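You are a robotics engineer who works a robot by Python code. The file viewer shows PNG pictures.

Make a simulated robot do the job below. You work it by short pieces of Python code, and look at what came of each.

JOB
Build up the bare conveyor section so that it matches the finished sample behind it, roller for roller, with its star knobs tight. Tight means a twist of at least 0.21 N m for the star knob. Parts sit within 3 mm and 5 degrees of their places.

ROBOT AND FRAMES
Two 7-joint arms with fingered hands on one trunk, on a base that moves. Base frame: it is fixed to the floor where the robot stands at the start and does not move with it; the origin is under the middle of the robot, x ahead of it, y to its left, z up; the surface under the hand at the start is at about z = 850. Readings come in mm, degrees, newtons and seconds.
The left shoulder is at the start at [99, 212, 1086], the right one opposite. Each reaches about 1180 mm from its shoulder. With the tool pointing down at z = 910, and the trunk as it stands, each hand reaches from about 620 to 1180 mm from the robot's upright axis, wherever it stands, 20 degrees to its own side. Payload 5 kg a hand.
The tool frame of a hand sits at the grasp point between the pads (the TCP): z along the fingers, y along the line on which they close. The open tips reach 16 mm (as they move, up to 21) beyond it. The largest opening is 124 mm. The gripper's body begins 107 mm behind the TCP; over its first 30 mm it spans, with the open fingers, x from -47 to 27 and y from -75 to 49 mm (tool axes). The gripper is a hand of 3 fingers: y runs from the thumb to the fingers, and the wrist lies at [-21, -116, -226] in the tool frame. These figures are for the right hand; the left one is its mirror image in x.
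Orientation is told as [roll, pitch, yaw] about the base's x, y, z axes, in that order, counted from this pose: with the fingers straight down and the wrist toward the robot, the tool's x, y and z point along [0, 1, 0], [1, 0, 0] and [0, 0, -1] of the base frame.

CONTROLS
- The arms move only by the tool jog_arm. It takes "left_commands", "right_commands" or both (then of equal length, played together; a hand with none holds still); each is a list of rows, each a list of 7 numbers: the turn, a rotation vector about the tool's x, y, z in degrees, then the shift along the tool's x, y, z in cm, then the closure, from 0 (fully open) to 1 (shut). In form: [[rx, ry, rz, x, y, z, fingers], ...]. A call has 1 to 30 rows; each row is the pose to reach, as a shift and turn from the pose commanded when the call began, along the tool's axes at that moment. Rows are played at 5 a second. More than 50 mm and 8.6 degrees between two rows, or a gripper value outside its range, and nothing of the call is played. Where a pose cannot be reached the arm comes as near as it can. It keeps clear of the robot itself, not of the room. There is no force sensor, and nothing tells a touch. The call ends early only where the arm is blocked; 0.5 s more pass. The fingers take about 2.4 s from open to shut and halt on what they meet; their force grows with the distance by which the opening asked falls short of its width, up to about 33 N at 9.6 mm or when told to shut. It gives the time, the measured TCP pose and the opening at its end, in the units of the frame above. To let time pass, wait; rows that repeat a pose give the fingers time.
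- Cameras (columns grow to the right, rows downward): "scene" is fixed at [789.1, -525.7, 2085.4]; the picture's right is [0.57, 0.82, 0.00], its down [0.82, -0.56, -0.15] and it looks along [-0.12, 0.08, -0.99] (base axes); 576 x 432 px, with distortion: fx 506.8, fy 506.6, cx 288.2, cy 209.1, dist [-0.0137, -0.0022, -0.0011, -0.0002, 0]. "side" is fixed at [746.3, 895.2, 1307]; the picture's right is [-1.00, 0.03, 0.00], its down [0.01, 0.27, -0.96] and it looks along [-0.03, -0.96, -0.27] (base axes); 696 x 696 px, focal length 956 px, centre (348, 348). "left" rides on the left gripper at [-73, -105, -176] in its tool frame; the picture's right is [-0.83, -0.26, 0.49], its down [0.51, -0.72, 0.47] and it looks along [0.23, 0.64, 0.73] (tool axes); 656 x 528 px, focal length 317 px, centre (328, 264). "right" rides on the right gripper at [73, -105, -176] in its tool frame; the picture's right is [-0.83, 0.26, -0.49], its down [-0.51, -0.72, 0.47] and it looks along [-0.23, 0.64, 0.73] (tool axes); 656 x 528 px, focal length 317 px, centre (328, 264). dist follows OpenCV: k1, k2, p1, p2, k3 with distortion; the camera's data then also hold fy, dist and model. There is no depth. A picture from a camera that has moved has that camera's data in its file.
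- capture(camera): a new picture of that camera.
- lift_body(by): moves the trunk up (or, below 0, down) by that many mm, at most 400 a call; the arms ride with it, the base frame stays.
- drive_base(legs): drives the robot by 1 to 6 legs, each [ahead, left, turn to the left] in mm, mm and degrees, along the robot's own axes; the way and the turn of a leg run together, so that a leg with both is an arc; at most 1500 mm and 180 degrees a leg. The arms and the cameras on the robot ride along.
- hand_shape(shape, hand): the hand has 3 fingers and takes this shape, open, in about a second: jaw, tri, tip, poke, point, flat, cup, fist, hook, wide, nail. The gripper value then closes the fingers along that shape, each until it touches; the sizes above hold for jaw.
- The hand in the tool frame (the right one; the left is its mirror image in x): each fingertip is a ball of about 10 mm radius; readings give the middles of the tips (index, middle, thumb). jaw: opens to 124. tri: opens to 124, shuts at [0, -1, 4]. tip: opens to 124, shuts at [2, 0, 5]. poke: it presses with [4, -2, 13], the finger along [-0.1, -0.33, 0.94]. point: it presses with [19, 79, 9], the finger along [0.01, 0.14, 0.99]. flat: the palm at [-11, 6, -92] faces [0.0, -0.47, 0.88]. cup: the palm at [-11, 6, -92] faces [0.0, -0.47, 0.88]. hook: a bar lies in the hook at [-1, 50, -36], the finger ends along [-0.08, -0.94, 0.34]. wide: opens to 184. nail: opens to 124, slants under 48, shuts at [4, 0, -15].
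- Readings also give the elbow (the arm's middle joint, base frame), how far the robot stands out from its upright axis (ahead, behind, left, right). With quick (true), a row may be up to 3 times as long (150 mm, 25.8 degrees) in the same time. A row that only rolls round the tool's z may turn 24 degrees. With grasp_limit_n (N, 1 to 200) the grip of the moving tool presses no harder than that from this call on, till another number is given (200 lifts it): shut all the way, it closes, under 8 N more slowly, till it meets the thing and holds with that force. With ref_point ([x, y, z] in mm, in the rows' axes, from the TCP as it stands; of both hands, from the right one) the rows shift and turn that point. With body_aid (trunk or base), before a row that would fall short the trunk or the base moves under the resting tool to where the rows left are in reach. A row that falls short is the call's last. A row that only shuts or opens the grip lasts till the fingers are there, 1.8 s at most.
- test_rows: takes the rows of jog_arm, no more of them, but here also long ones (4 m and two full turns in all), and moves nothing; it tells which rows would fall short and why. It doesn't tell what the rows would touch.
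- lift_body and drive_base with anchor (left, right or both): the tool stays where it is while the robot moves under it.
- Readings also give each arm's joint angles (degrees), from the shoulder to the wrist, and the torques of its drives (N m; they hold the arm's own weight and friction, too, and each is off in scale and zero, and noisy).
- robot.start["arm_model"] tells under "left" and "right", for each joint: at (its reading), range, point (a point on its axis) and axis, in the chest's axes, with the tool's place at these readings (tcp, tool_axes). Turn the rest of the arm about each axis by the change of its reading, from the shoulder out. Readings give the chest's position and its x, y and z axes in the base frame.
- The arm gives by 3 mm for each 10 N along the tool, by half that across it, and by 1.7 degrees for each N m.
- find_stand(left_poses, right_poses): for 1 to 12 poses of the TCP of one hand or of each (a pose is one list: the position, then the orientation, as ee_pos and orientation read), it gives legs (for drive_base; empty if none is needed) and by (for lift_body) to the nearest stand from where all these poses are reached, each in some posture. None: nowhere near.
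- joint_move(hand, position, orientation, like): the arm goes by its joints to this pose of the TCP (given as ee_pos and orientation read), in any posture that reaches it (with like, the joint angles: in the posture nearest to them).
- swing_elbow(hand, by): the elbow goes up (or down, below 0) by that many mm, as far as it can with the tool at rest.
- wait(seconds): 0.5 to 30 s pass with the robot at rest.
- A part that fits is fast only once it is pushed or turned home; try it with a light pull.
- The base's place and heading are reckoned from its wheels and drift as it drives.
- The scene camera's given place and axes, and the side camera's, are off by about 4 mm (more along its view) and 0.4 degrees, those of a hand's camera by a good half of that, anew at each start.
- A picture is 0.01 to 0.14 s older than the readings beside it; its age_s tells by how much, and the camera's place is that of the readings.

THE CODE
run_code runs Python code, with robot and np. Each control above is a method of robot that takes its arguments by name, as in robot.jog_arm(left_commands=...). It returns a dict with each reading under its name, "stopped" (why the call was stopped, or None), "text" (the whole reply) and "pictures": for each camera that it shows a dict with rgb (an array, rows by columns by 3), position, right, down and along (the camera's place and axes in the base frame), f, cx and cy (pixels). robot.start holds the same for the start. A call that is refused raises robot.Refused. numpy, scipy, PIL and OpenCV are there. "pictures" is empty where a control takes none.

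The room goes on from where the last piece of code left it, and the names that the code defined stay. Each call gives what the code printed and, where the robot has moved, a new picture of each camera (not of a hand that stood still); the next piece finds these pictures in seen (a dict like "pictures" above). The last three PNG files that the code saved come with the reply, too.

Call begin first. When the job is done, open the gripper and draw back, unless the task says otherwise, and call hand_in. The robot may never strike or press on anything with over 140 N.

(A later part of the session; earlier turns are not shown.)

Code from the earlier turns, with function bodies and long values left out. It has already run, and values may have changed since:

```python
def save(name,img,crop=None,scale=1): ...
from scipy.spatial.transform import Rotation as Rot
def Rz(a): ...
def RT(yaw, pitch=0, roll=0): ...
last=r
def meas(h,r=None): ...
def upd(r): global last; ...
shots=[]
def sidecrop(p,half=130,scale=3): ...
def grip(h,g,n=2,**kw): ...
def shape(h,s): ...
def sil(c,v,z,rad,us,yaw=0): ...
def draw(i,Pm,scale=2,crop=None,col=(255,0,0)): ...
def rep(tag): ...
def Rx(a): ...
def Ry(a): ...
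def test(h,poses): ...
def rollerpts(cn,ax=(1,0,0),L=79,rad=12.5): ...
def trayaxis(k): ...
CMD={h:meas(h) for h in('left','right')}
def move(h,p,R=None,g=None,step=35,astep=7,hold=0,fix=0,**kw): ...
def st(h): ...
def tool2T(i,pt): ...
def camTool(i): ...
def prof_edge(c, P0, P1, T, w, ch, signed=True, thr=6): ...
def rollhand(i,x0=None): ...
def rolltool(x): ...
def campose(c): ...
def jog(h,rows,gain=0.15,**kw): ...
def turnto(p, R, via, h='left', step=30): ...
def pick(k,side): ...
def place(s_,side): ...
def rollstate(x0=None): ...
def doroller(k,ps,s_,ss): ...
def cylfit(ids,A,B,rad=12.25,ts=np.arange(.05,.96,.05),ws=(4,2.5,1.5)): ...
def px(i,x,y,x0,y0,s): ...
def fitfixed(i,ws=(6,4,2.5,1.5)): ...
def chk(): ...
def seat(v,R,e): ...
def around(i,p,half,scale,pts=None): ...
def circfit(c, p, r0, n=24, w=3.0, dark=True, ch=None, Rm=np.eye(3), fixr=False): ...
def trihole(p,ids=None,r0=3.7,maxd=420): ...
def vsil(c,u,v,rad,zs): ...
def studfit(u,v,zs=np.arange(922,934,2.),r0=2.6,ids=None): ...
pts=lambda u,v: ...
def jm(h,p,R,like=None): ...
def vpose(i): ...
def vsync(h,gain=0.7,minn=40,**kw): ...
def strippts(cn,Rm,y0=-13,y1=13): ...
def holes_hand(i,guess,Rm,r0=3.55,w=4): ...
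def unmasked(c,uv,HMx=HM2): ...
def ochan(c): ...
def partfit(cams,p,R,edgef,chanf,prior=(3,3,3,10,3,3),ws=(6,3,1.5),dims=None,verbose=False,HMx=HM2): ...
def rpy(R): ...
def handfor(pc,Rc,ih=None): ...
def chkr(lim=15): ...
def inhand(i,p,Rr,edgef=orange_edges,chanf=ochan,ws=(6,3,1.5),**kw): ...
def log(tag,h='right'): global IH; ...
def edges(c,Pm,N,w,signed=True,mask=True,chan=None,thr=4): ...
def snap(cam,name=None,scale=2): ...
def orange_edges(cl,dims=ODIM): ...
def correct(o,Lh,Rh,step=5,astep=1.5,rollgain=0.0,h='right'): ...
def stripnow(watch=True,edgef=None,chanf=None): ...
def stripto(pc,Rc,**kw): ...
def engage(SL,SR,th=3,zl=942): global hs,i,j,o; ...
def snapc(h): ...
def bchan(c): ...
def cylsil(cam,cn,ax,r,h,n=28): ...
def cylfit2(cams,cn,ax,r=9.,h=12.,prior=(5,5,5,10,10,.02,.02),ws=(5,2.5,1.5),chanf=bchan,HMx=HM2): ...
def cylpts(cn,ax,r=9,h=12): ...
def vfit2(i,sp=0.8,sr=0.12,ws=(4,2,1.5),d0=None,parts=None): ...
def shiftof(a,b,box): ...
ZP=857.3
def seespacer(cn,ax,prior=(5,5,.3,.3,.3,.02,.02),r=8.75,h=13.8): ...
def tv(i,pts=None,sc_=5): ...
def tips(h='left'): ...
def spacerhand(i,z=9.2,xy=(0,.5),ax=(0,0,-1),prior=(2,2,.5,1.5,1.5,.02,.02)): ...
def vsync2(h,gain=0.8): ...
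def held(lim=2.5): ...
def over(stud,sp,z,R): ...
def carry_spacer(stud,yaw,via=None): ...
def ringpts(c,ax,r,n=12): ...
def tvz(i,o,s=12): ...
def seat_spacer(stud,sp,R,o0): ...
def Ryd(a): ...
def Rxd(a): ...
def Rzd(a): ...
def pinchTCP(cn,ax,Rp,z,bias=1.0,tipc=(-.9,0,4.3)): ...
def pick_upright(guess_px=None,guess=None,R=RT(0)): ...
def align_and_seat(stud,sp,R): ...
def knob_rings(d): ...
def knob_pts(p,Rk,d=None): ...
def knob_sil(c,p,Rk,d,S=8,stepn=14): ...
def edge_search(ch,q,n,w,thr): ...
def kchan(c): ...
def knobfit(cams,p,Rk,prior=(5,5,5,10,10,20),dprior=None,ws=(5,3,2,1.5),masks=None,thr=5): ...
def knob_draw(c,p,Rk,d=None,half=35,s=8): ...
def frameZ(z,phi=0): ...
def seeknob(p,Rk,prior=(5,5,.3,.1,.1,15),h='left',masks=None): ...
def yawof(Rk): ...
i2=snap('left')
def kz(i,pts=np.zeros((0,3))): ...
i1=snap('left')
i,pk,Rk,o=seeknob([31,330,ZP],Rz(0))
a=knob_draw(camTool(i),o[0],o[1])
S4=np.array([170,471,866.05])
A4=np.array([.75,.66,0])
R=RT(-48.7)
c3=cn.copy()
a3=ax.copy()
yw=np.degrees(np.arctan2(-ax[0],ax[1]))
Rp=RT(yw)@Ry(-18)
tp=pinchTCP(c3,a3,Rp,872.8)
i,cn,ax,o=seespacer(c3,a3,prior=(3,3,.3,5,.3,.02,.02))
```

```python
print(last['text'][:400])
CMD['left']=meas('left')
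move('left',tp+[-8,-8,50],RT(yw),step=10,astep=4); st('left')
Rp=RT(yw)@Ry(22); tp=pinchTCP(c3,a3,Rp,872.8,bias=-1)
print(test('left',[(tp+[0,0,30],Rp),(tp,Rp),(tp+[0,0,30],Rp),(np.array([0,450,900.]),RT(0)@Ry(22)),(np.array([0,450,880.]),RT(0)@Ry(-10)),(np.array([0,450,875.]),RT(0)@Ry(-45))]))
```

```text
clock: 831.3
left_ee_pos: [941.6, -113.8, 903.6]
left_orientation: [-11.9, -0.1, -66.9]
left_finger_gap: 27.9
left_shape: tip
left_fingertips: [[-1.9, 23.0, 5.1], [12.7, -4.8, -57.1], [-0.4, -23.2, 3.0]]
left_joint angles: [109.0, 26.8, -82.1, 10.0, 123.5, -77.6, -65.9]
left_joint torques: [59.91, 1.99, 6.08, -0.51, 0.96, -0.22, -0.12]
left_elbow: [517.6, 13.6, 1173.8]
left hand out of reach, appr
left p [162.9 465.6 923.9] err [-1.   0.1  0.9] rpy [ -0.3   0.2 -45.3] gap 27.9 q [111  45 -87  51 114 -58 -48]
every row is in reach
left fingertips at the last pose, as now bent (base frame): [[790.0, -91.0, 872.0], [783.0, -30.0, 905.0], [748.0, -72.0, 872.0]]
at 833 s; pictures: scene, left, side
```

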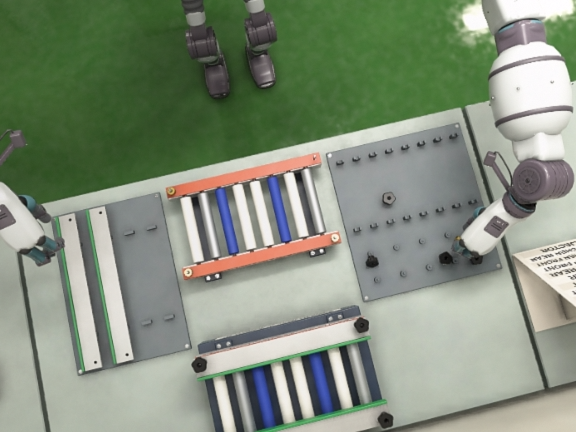

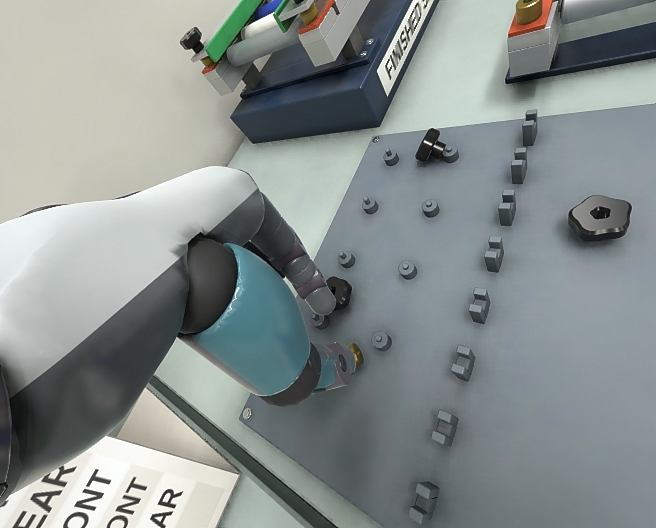

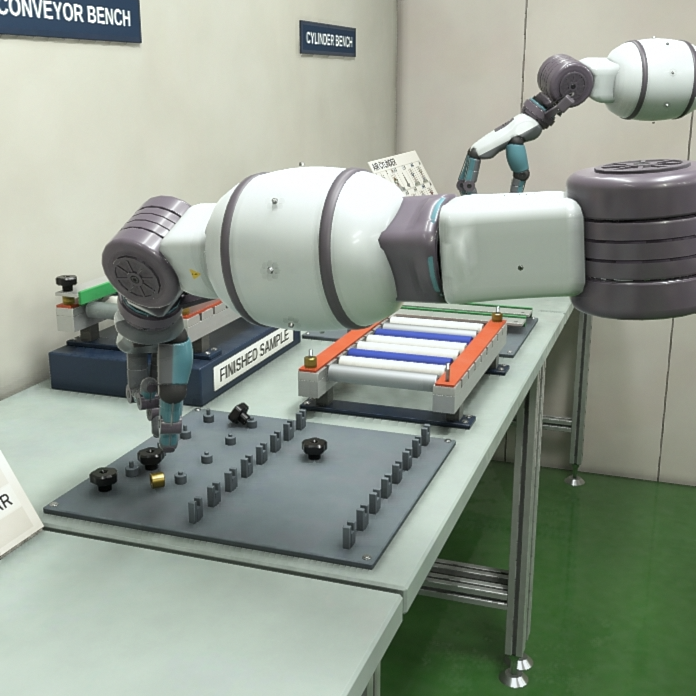

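```python
move('left',tp+[0,0,45]+RT(yw)@np.array([25,0,0]),RT(yw)@Ry(11),step=10,astep=5)
move('left',tp+[0,0,35],Rp,step=10,astep=5); st('left')
i,cn,ax,o=seespacer(c3,a3,prior=(3,3,.3,5,.3,.02,.02)); print(cn,ax,o)
a=around(i,cn,50,6,cylpts(c3,a3,8.75,13.8))
move('left',tp+[0,0,8],Rp,step=8)
i,cn,ax,o=seespacer(c3,a3,prior=(3,3,.3,5,.3,.02,.02)); print(cn,ax,o)
save('a.png',np.hstack([a,around(i,cn,50,6,cylpts(c3,a3,8.75,13.8)),sidecrop(cn+[0,0,10],50,6)])); st('left'); print(tips())
```

```text
left p [168.4 468.9 908.6] err [-0.1 -0.8  0.7] rpy [ 22.2   0.2 -45.1] gap 27.9 q [113  52 -95  71  89 -38 -33]
[169.13 471.2  865.73] [0.76 0.65 0.  ] (array([-14.47,  -0.54,  39.66]), array([0.92, 0.08, 0.37]), np.float64(8.74), np.float64(13.8), 36, 0.27)
[169.49 471.27 865.94] [0.73 0.69 0.  ] (array([-3.98, -0.53, 14.32]), array([0.93, 0.03, 0.37]), np.float64(8.75), np.float64(13.8), 10, 0.2)
left p [169.7 468.5 880.2] err [ 1.  -1.2 -0.5] rpy [ 22.    0.  -45.2] gap 27.9 q [110  51 -95  70  89 -36 -33]
(27.9, [[-1.9, 23.0, 5.1], [12.7, -4.8, -57.1], [-0.4, -23.2, 3.0]])
at 837 s; pictures: scene, left, side, a.png
```

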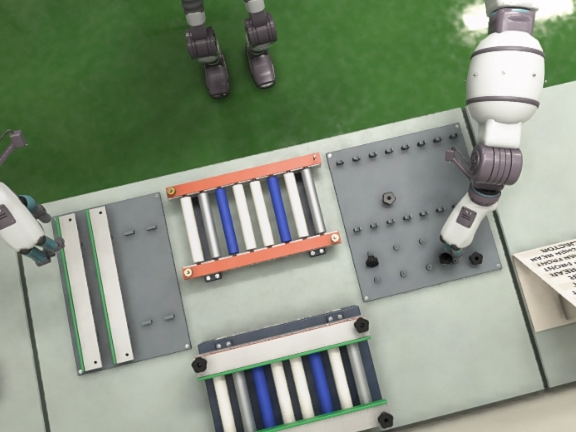

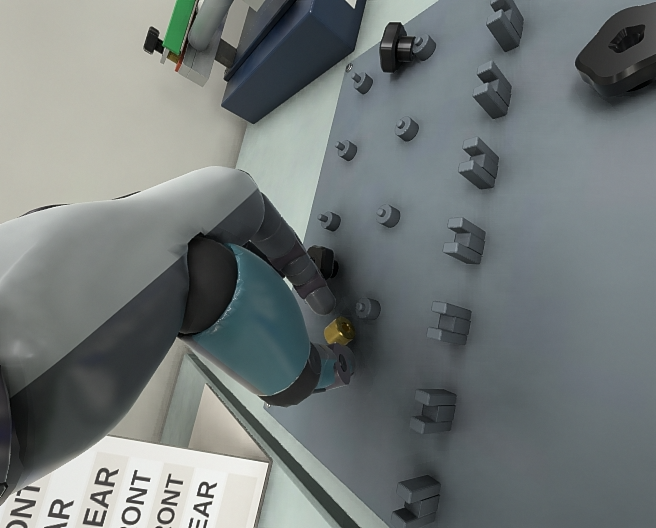

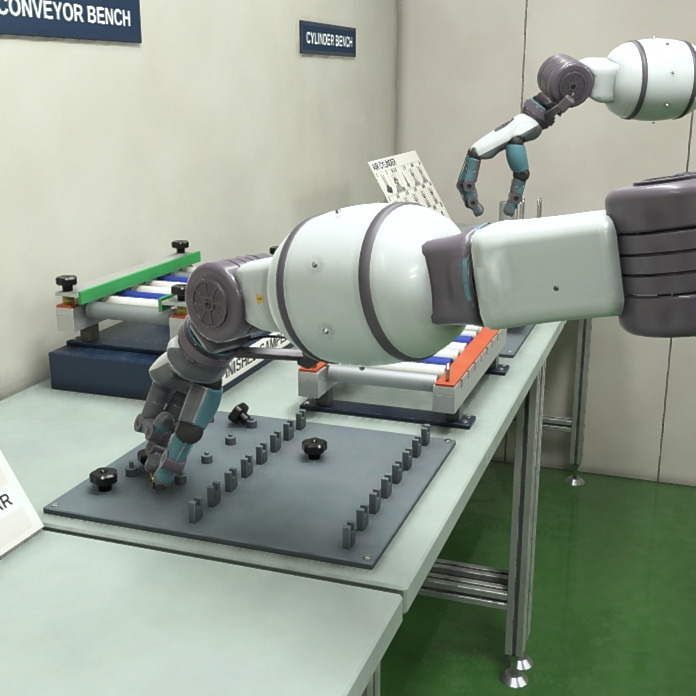

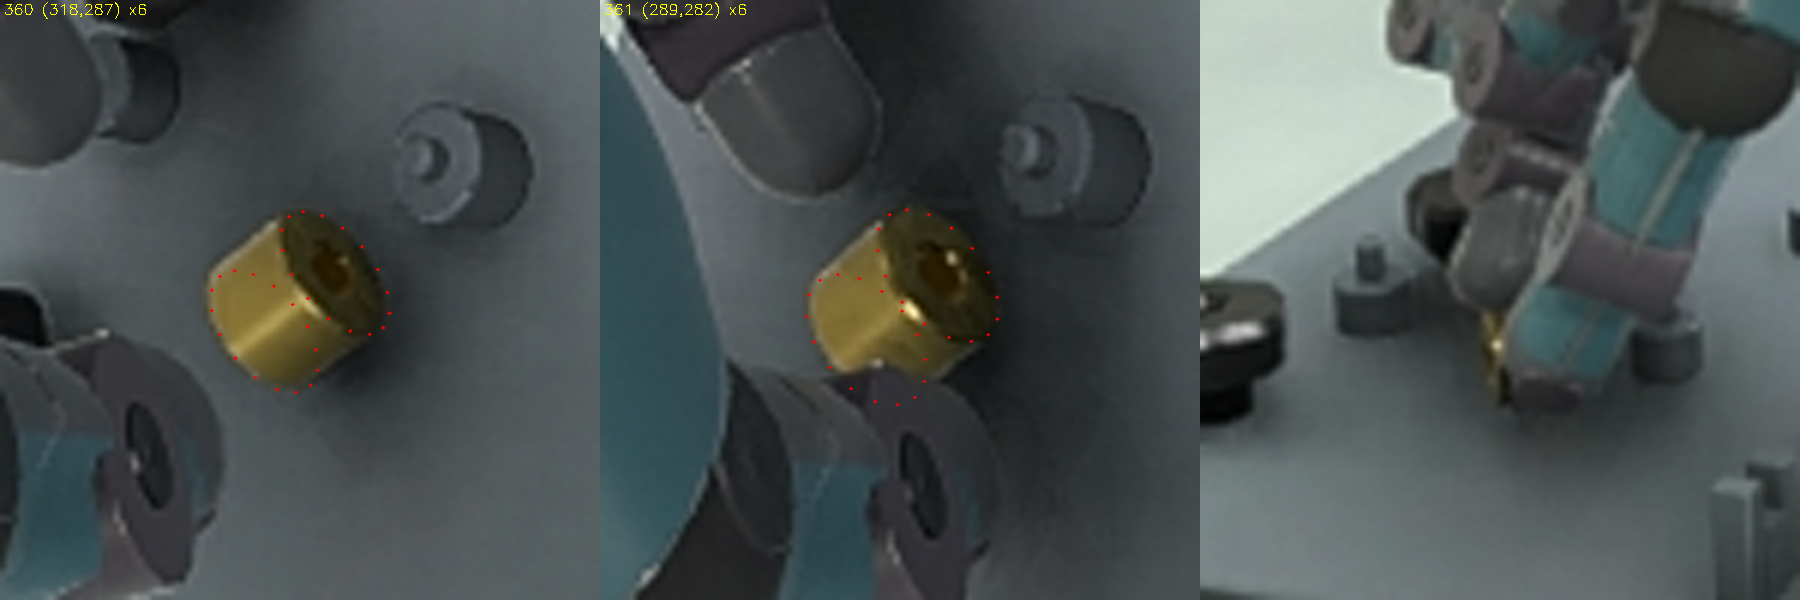

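```python
tp=pinchTCP((169.4,471.2,866),a3,Rp,873.0,bias=-.7)
move('left',tp,Rp,step=3,gain=0); st('left'); print(tips())
grip('left',1.0,4,grasp_limit_n=8); print(tips())
i1=snap('left')
move('left',tp+[0,0,6],Rp,step=3,gain=0); print(tips())
upd(robot.wait(seconds=1.0)); print(tips())
i2=snap('left')
if tips()[0]>10.5:
    move('left',tp+[0,0,32],Rp,step=6); print(tips())
    move('left',[40,455,905],RT(-15)@Ry(22),step=14,astep=4); print(tips())
    move('left',[0,450,885],RT(0)@Ry(15),step=12,astep=4); print(tips())
i4=snap('left')
save('a.png',np.hstack([tv(i1,None,6),tv(i2,None,6),tv(i4,None,6)]))
```

```text
left p [167.2 470.  874.9] err [-1.1 -0.2  1.9] rpy [ 22.2  -0.  -45. ] gap 28.4 q [110  51 -94  70  89 -36 -34]
(28.4, [[-1.9, 23.0, 5.1], [12.7, -4.8, -57.1], [-0.4, -23.2, 3.0]])
(12.3, [[-2.7, 14.8, 4.4], [13.4, -4.0, -67.1], [0.3, -16.9, 2.9]])
(11.5, [[-2.9, 14.0, 4.8], [13.4, -4.0, -67.1], [-0.2, -16.4, 2.8]])
(11.5, [[-2.9, 14.0, 4.8], [13.4, -4.0, -67.1], [-0.2, -16.4, 2.8]])
(0.0, [[-4.1, 6.7, 5.8], [13.0, -4.9, -59.4], [-0.2, -7.7, 2.8]])
(0.0, [[-4.1, 6.7, 5.8], [12.7, -3.0, -71.0], [-0.2, -7.7, 2.8]])
(0.0, [[-4.1, 6.7, 5.8], [12.7, -3.0, -71.0], [-0.2, -7.7, 2.8]])
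at 848 s; pictures: scene, left, side, a.png
```

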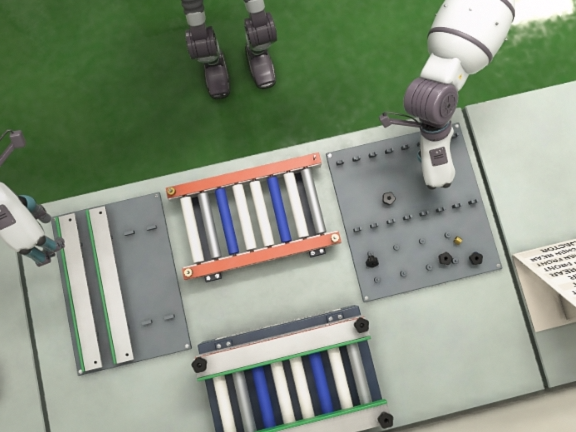

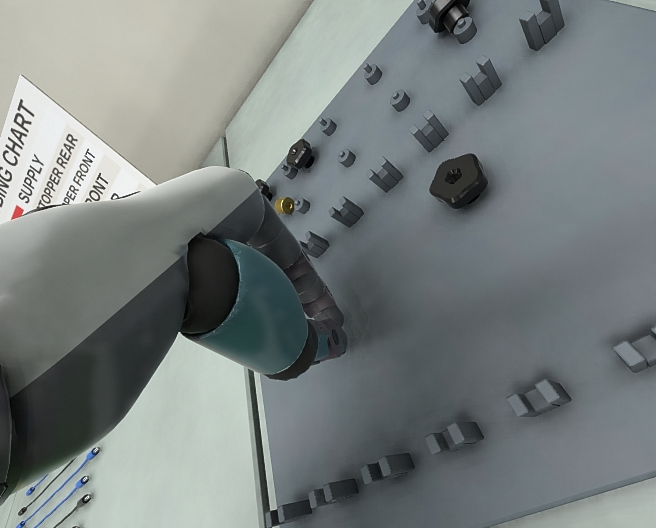

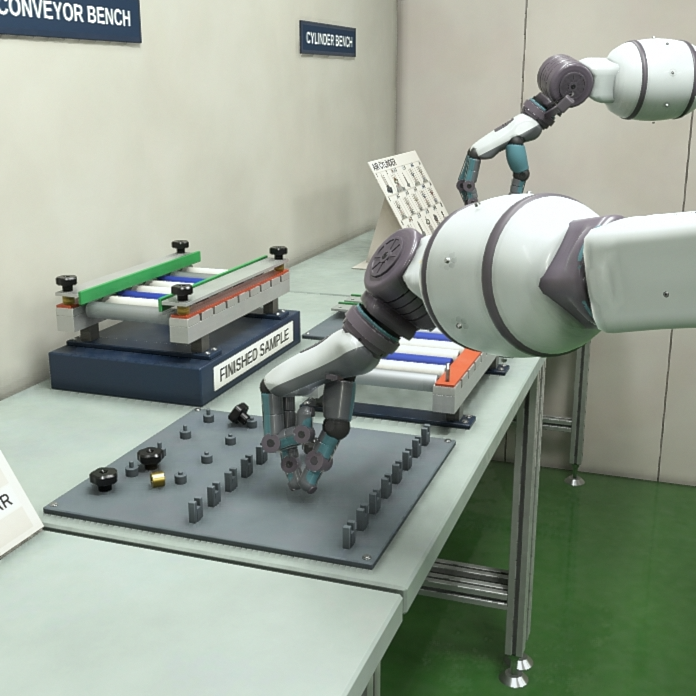

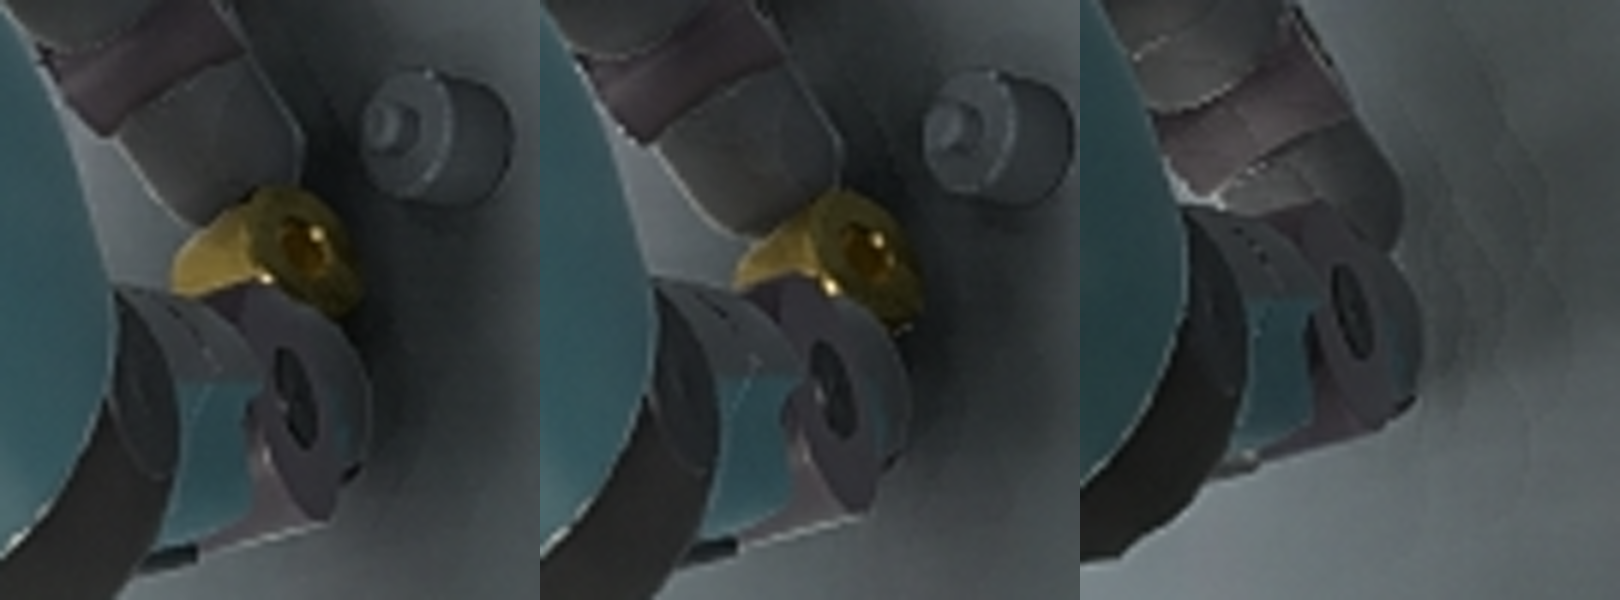

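```python
move('left',[0,450,905],RT(0),step=12,astep=5)
shape('left','nail'); print(tips())
ims=[]
for g in (0.62,0.72,0.78,0.86):
    grip('left',g,4); print(g,tips()); ims.append(sidecrop(CMD['left'][0]+[0,0,10],55,4))
save('a.png',np.hstack(ims))
```

```text
(112.4, [[-0.6, 68.8, 4.4], [12.9, -3.9, -59.1], [-1.3, -64.1, 4.3]])
0.62 (48.1, [[-2.8, 34.5, -14.8], [13.3, -4.0, -56.3], [-3.2, -33.6, -15.5]])
0.72 (35.0, [[-4.4, 26.9, -15.1], [13.3, -4.0, -56.3], [-3.4, -27.9, -16.1]])
0.78 (28.7, [[-4.3, 23.9, -15.1], [13.7, -4.0, -56.6], [-2.8, -24.8, -17.6]])
0.86 (17.7, [[-5.2, 18.1, -14.3], [13.7, -4.0, -56.6], [-3.4, -18.6, -16.1]])
at 857 s; pictures: scene, left, side, a.png
```

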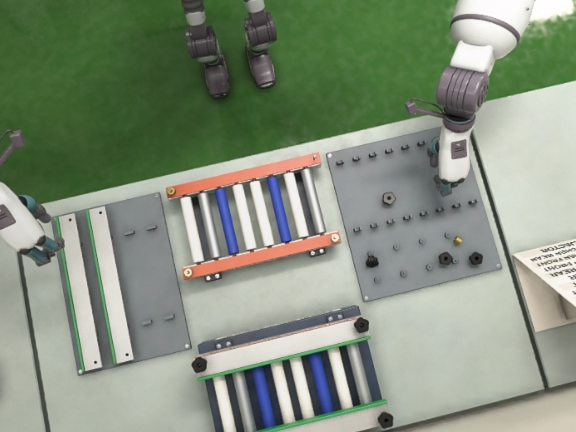

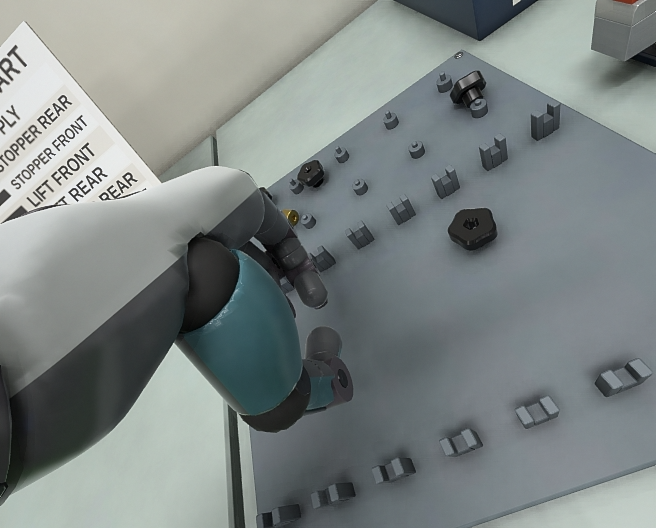

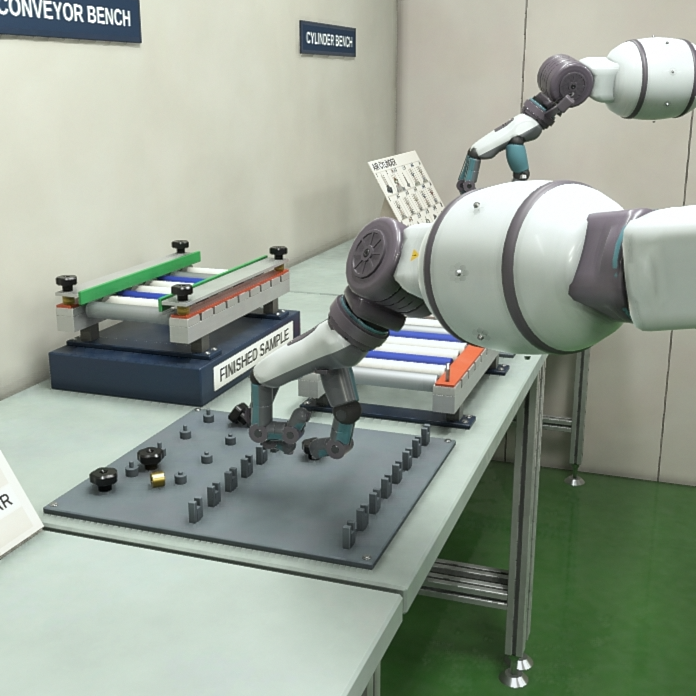

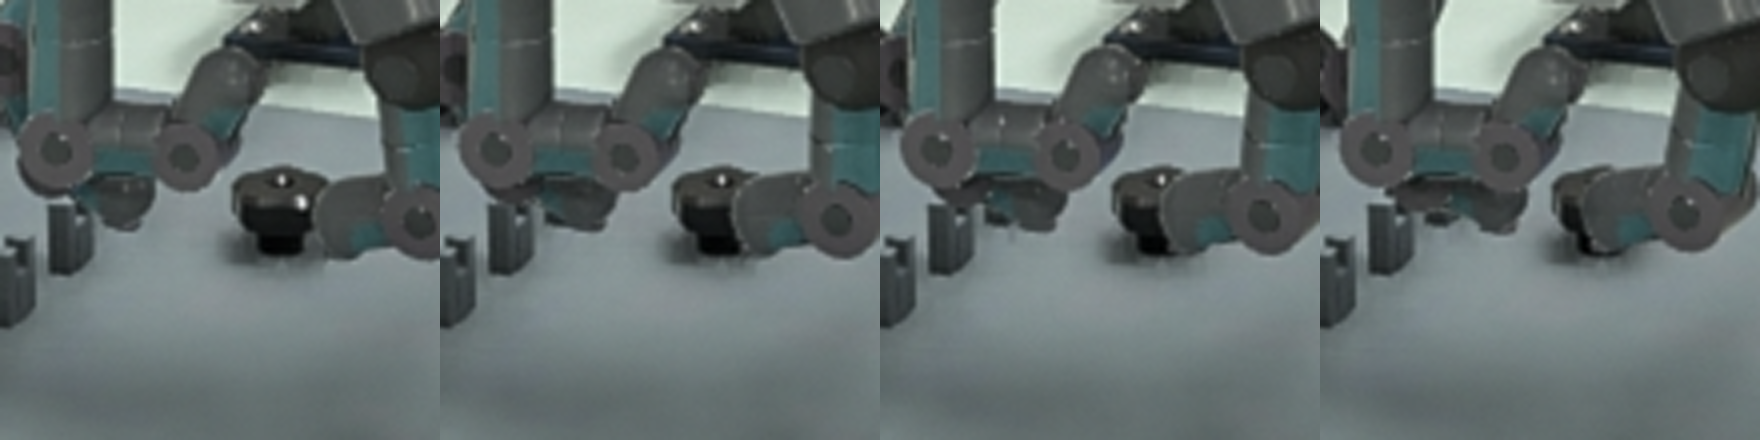

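```python
shape('left','tip'); grip('left',0.74,3); grip('left',0.79,3)
print(robot.start['arm_model']['left'] if False else [j['range'] for j in robot.start['arm_model']['left']['joints']] if 'joints' in robot.start['arm_model']['left'] else robot.start['arm_model']['left'])
for yw_,a_,pp in [(0,58,(0,470)),(-20,58,(-30,450)),(20,58,(-30,470)),(0,-55,(-30,450)),(-20,-55,(-30,450))]:
    print(yw_,a_,test('left',[(np.array([pp[0],pp[1],890.]),RT(yw_)),(np.array([pp[0],pp[1],875.]),RT(yw_)@Ry(a_))])[:200])
R=RT(-45)
move('left',[120,470,930],RT(-30),step=30)
move('left',S4+R@[22,0,0]+[0,0,52],R,step=25)
i,cn,ax,o=seespacer(S4,A4,prior=(5,5,.3,10,.3,.02,.02)); print(cn,ax,o)
save('a.png',around(i,cn,70,4,cylpts(cn,ax,8.75,13.8)))
```

```text
{'at': [130.88, 17.75, -52.07, 93.94, 57.93, -115.17, 58.35], 'range': [[-66.0, 170.0], [-23.0, 147.0], [-147.0, 147.0], [2.0, 144.0], [-164.0, 164.0], [-115.0, 115.0], [-172.0, 172.0]], 'point': [[20.0, 127.9, 0.0], [20.0, 211.7, 0.0], [123.3, 255.5, 89.4], [356.6, 330.6, 320.5], [343.8, 230.8, 426.0], [262.9, -0.5, 599.6], [315.5, -0.5, 583.6]], 'axis': [[0.0, -1.0, 0.0], [-0.6544, 0.0, 0.7561], [-0.7201, -0.3049, -0.6233], [0.6579, -0.5854, -0.4738], [0.2693, 0.7704, -0.5779], [-0.2466, -0.5249, -0.8147], [-0.9571, -0.0001, 0.2897]], 'slides': [False, False, False, False, False, False, False], 'tcp': [489.4, -21.9, 485.8], 'tool_axes': [[-0.0001, 1.0, -0.0001], [0.8074, 0.0001, 0.59], [0.59, 0.0, -0.8074]]}
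0 58 every row is in reach
left fingertips at the last pose, as now bent (base frame): [[799.0, -62.0, 871.0], [759.0, -95.0, 916.0], [757.0, -46.0, 873.0]]
-20 58 every row is in reach
left fingertips at the last pose, as now bent (base frame): [[761.0, -77.0, 871.0], [712.0, -94.0, 916.0], [727.0, -47.0, 873.0]]
20 58 every row is in reach
left fingertips at the last pose, as now bent (base frame): [[772.0, -44.0, 871.0], [745.0, -88.0, 916.0], [726.0, -43.0, 873.0]]
0 -55 every row is in reach
left fingertips at the last pose, as now bent (base frame): [[761.0, -78.0, 874.0], [758.0, -13.0, 897.0], [719.0, -60.0, 873.0]]
-20 -55 every row is in reach
left fingertips at the last pose, as now bent (base frame): [[756.0, -84.0, 874.0], [775.0, -22.0, 897.0], [722.0, -52.0, 873.0]]
[167.91 469.42 866.01] [ 0.7   0.72 -0.  ] (array([-24.66,  -0.61,  52.57]), array([ 1.  , -0.02,  0.  ]), np.float64(8.75), np.float64(13.8), 30, 0.53)
at 865 s; pictures: scene, left, side, a.png
```

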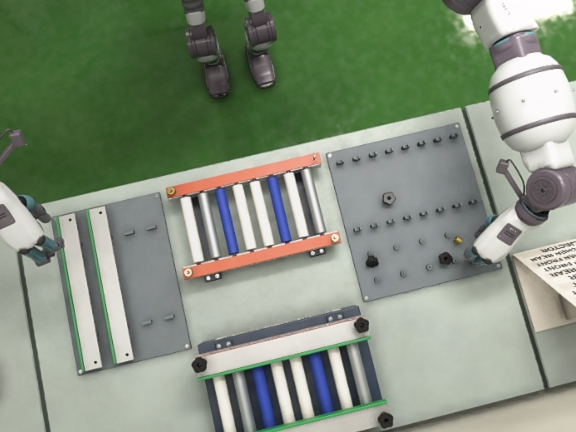

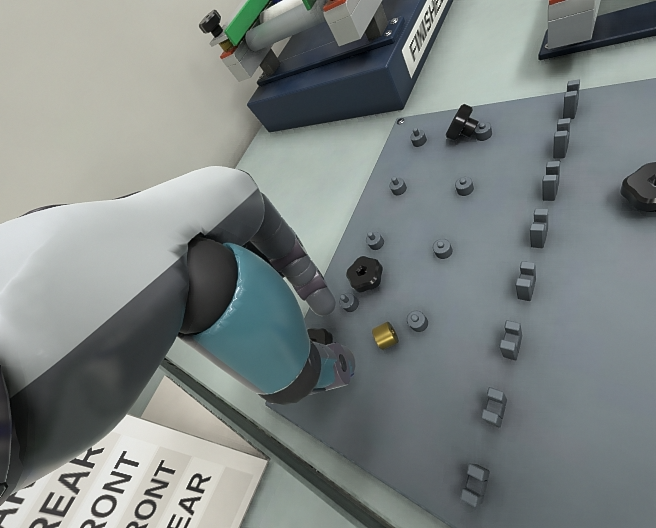

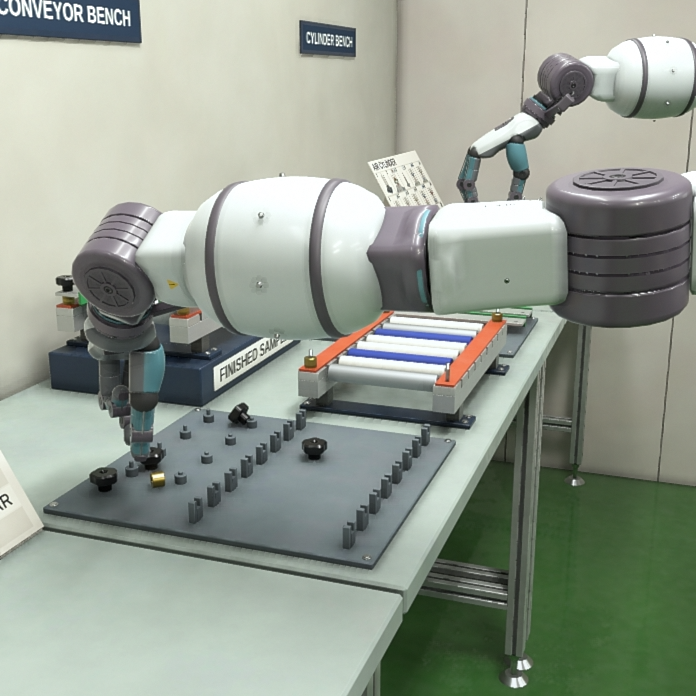

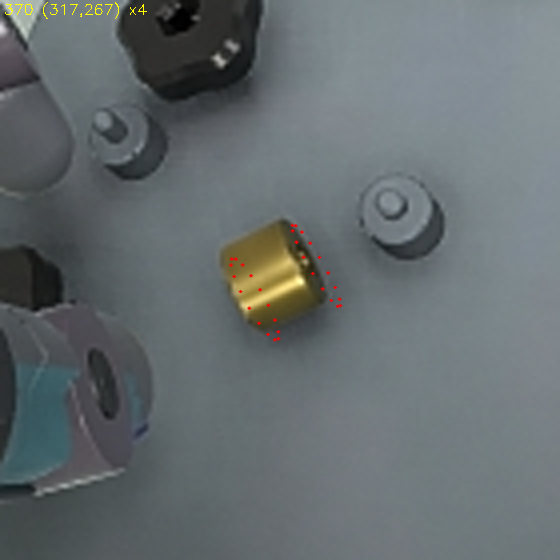

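```python
st('left'); st('right'); print(shots[i]['pose'][0],shots[i]['cmd'][0],shots[i]['read'][0]); print({k:v for k,v in last.items() if 'chest' in k or 'base' in k or 'trunk' in k})
print(last['text'])
```

```text
left p [186.6 485.9 921.6] err [ 0.9 -0.5  3. ] rpy [  0.1  -0.5 -45. ] gap 25.0 q [107  40 -80  40 112 -62 -54]
right p [ -38.1 -398.9 1082.6] err [1.7 1.  2.4] rpy [ 0.1 -0.3 10.1] gap 33.1 q [ 149   74 -119  103   86  -54   22]
[186.23 486.92 923.06] [185.72 486.46 918.58] [186.63 485.94 921.6 ]
{'trunk travel left (down, up)': [-428.0, 135.0], 'chest position': [-49.0, -196.5, 1247.5], 'chest axes': [[0.831, -0.315, -0.4585], [0.3544, 0.9351, -0.0001], [0.4287, -0.1624, 0.8887]]}
clock: 865.4
left_ee_pos: [956.6, -109.0, 921.6]
left_orientation: [0.1, -0.5, -65.6]
left_finger_gap: 25.0
left_shape: tip
left_fingertips: [[-2.2, 21.7, 5.3], [13.7, -4.0, -56.6], [-0.5, -23.2, 4.3]]
left_joint angles: [107.4, 40.2, -79.8, 39.9, 111.7, -61.7, -54.1]
left_joint torques: [49.42, 3.97, 12.3, 0.09, 0.76, 0.24, -0.14]
left_elbow: [502.8, 121.2, 1175.2]
right_ee_pos: [434.7, -858.0, 1082.6]
right_orientation: [0.1, -0.3, -10.5]
right_finger_gap: 33.1
right_shape: jaw
right_fingertips: [[9.4, 27.1, 5.3], [-14.9, 27.0, 4.9], [0.1, -27.9, 3.6]]
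right_joint angles: [148.8, 73.6, -119.4, 103.4, 85.7, -53.8, 21.5]
right_joint torques: [25.61, -16.49, 19.41, -1.69, 0.01, 1.38, 0.11]
right_elbow: [-128.7, -872.6, 1309.2]
left joints allow a turn about the tool's z of: [10.0, -150.0]
trunk travel left (down, up): [-428.0, 135.0]
robot x, y, heading: [-100.2, -175.2, -20.6]
stands out: [1021.0, 260.0, 633.0, 746.0]
chest position: [-49.0, -196.5, 1247.5]
chest axes: [[0.831, -0.315, -0.4585], [0.3544, 0.9351, -0.0001], [0.4287, -0.1624, 0.8887]]
at 865 s; pictures: none, as the robot has not moved
```

```python
def resync(h,n=4,amp=2.0):
    p0,R0=CMD[h]; es=[];rs=[]
    for k in range(n):
        move(h,p0+[0,0,amp*((k+1)%2)],R0,gain=0); pm,Rm_=meas(h); es.append(pm-CMD[h][0]); rs.append(Rot.from_matrix(Rm_@R0.T).as_rotvec())
    e=np.mean(es,0); print('resync',np.round(es,1).tolist(),np.round(e,2),np.round(np.degrees(np.mean(rs,0)),2))
    CMD[h]=(CMD[h][0]+e,Rot.from_rotvec(np.mean(rs,0)).as_matrix()@R0)
upd(robot.wait(seconds=1)); st('left'); st('right'); print(last['chest position'])
resync('left'); print(last['chest position'])
i,cn,ax,o=seespacer(S4,A4,prior=(5,5,.3,10,.3,.02,.02)); print(cn,ax,o)
save('a.png',around(i,cn,70,4,cylpts(cn,ax,8.75,13.8)))
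```

```text
left p [186.7 486.3 918.5] err [ 1.  -0.2 -0.1] rpy [  0.2  -0.1 -45. ] gap 25.0 q [107  40 -80  40 112 -62 -54]
right p [ -38.7 -399.6 1080.1] err [ 1.1  0.3 -0.1] rpy [ 0.  -0.1 10. ] gap 33.1 q [ 149   74 -120  103   86  -54   22]
[-50.0, -195.1, 1245.8]
resync [[0.7, -0.6, -0.5], [-0.2, 0.5, -0.2], [1.4, -0.6, -0.2], [-1.4, 0.3, 0.2]] [ 0.1  -0.08 -0.16] [ 0.06 -0.2   0.01]
[-50.0, -195.1, 1245.8]
[171.52 468.98 866.02] [ 0.7   0.71 -0.  ] (array([-22.6 ,   2.03,  52.34]), array([ 1., -0.,  0.]), np.float64(8.75), np.float64(13.8), 32, 0.42)
at 869 s; pictures: scene, left, side, a.png
```

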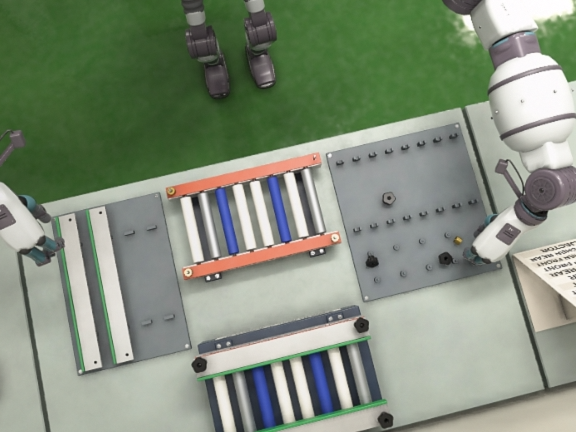

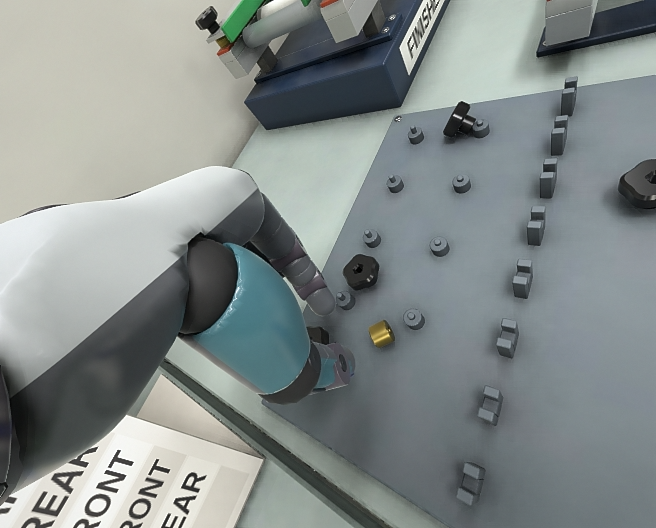

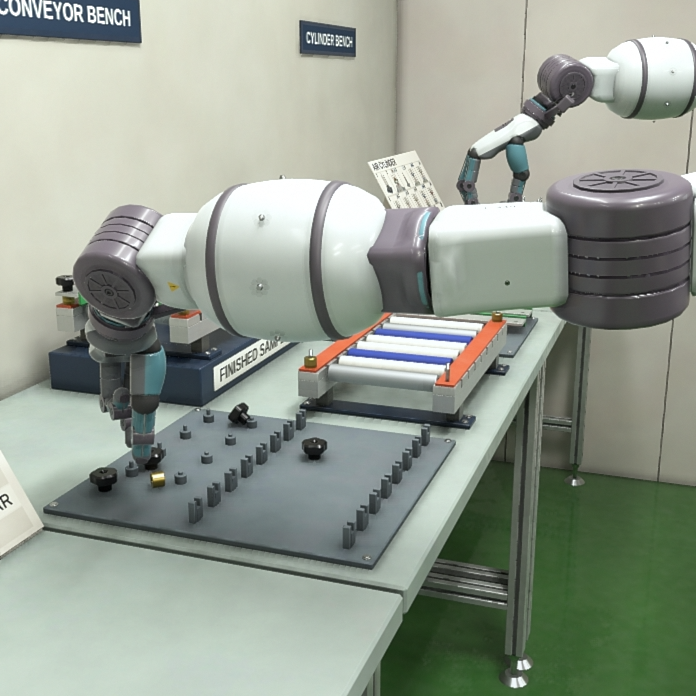

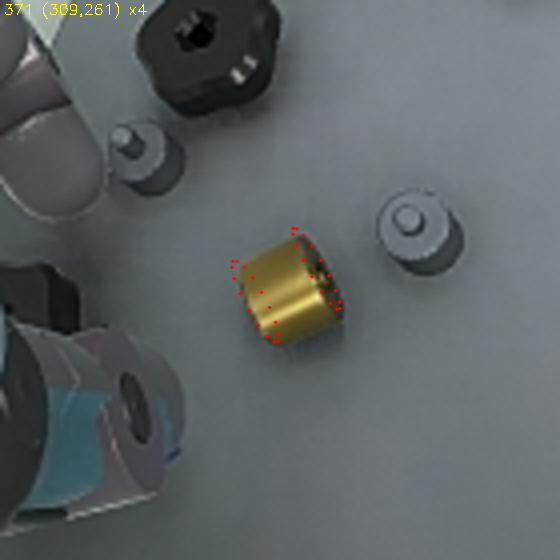

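```python
c3=np.array([170.8,469.6,866.05]); a3=np.array([.707,.707,0]); Rp=RT(-45)
tp=pinchTCP(c3,a3,Rp,873.0,bias=0,tipc=(-1.3,-.7,4.5))
move('left',tp+[0,0,25],Rp,step=10)
move('left',tp+[0,0,7],Rp,step=8)
i,cn,ax,o=seespacer(c3,a3,prior=(3,3,.3,5,.3,.02,.02)); print(cn,ax,o)
p,Rc=CMD['left']
save('a.png',np.hstack([draw(camTool(i),cylpts(Rc.T@(c3-p),Rc.T@a3,8.75,13.8),8,(295,290,370,365)),sidecrop(cn+[0,0,10],50,6)])); st('left'); print(tips())
```

```text
[171.1  469.34 866.05] [0.7  0.71 0.  ] (array([-1.23, -0.14, 13.75]), array([ 1.  , -0.01, -0.  ]), np.float64(8.75), np.float64(13.8), 10, 0.11)
left p [171.3 470.7 878.7] err [-0.8  0.5 -1.1] rpy [ -0.5   0.1 -45. ] gap 25.0 q [104  42 -79  45 110 -59 -52]
(25.0, [[-2.2, 21.7, 5.3], [13.7, -4.0, -56.6], [-0.5, -23.2, 4.3]])
at 871 s; pictures: scene, left, side, a.png
```

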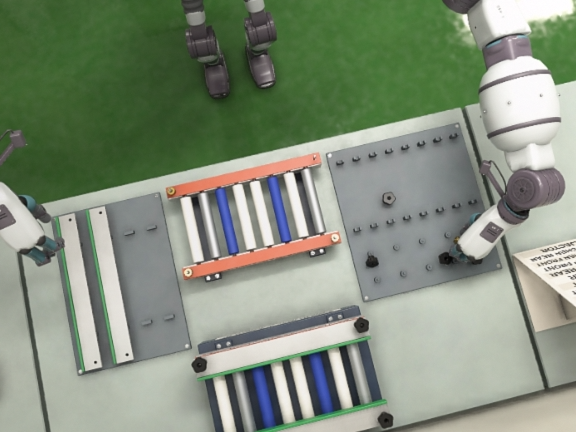

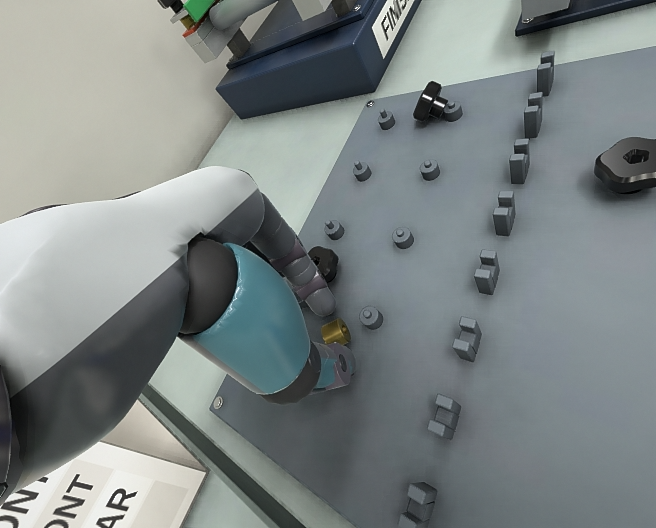

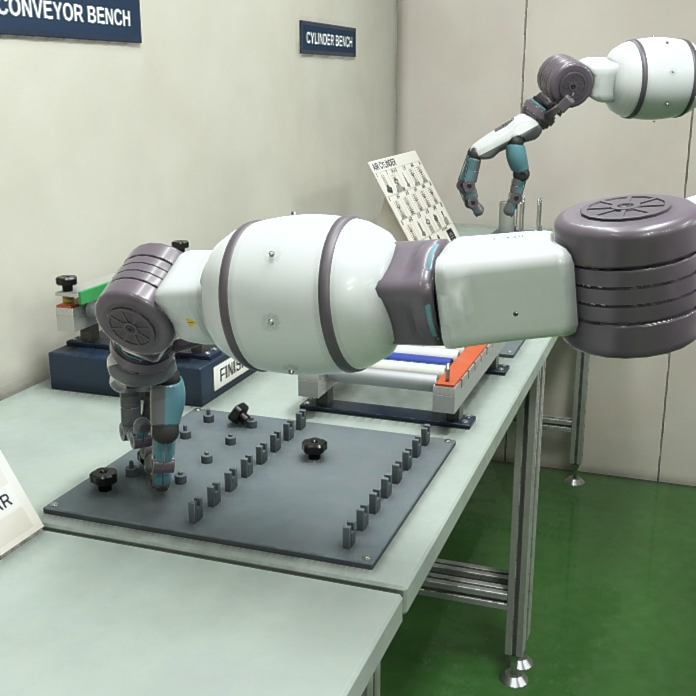

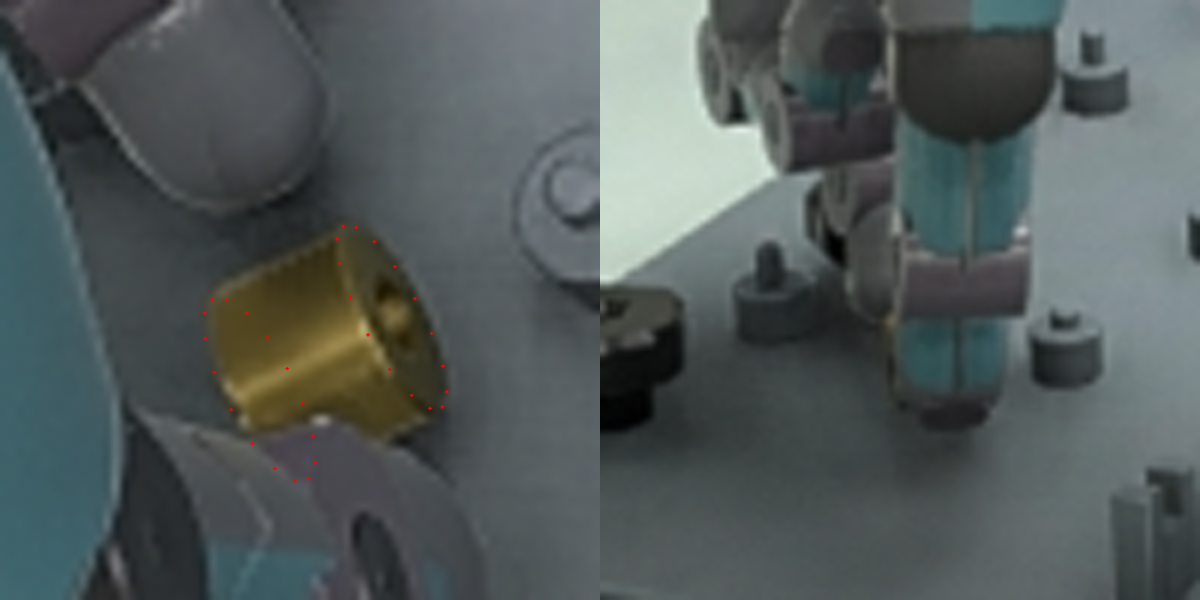

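```python
tp=pinchTCP(cn,a3,Rp,872.3,bias=0,tipc=(-1.3,-.7,4.5))
move('left',tp,Rp,step=3,gain=0); st('left'); print(tips())
grip('left',1.0,5,grasp_limit_n=5); print(tips())
i1=snap('left')
move('left',tp+[0,0,7],Rp,step=3,gain=0); print(tips())
i2=snap('left')
upd(robot.wait(seconds=2.0)); print(tips())
i3=snap('left')
save('a.png',np.hstack([tv(i1,None,6),tv(i2,None,6),tv(i3,None,6)]))
```

```text
left p [171.7 469.6 874.5] err [-0.8 -0.1  2.2] rpy [ -0.1   0.1 -45. ] gap 26.3 q [106  42 -82  46 112 -57 -52]
(26.3, [[-2.2, 21.7, 5.3], [13.7, -4.0, -56.6], [-0.5, -23.2, 4.3]])
(11.0, [[-2.3, 15.3, 6.4], [12.7, -4.2, -63.3], [0.4, -16.1, 3.0]])
(9.1, [[-3.4, 16.1, 4.6], [13.1, -3.6, -68.0], [0.2, -16.0, 3.9]])
(9.7, [[-3.4, 16.1, 4.6], [12.7, -3.2, -68.7], [0.2, -16.0, 3.9]])
at 876 s; pictures: scene, left, side, a.png
```

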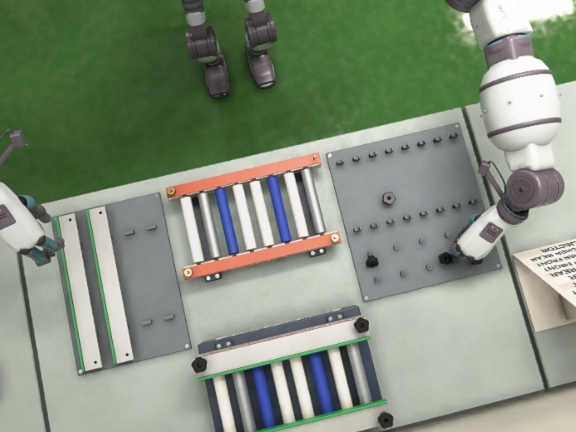

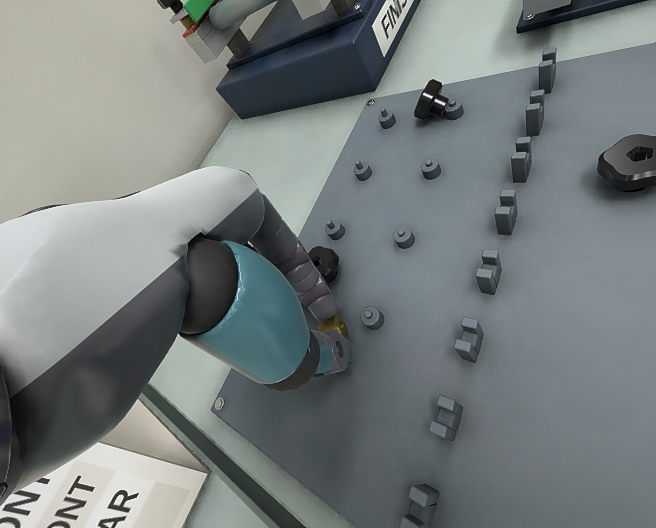

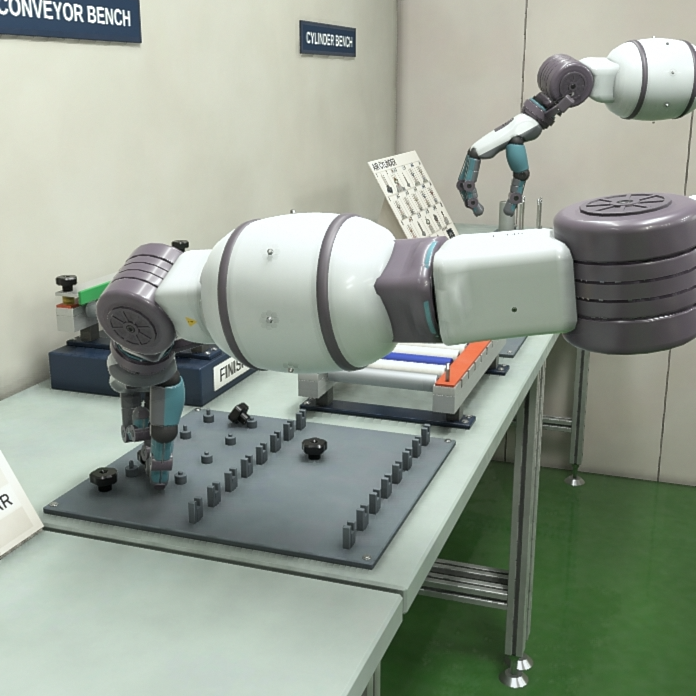

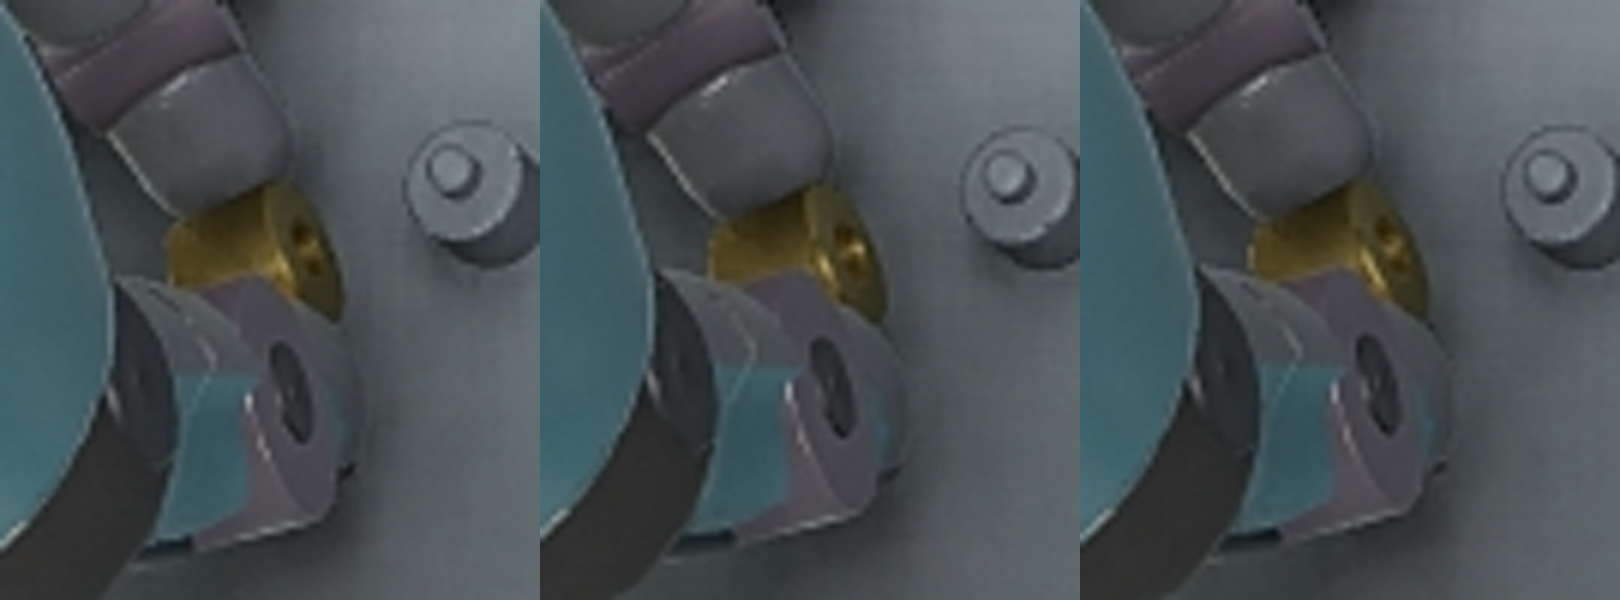

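```python
def okg(lim=7):
    g=tips()[0]; print('gap',g,end='; ')
    if g<lim: raise RuntimeError('lost')
move('left',tp+[0,0,16],Rp,step=3,gain=0); okg()
move('left',[140,469,903],Rp,step=7); okg()
move('left',[50,465,903],RT(-25),step=10,astep=3); okg()
move('left',[-20,460,884],RT(-10),step=10,astep=3); okg()
i4=snap('left')
save('a.png',np.hstack([tv(i4,None,6),sidecrop(CMD['left'][0],50,6)]))
```

```text
gap 9.7; gap 9.7; gap 9.7; gap 9.7;
at 884 s; pictures: scene, left, side, a.png
```

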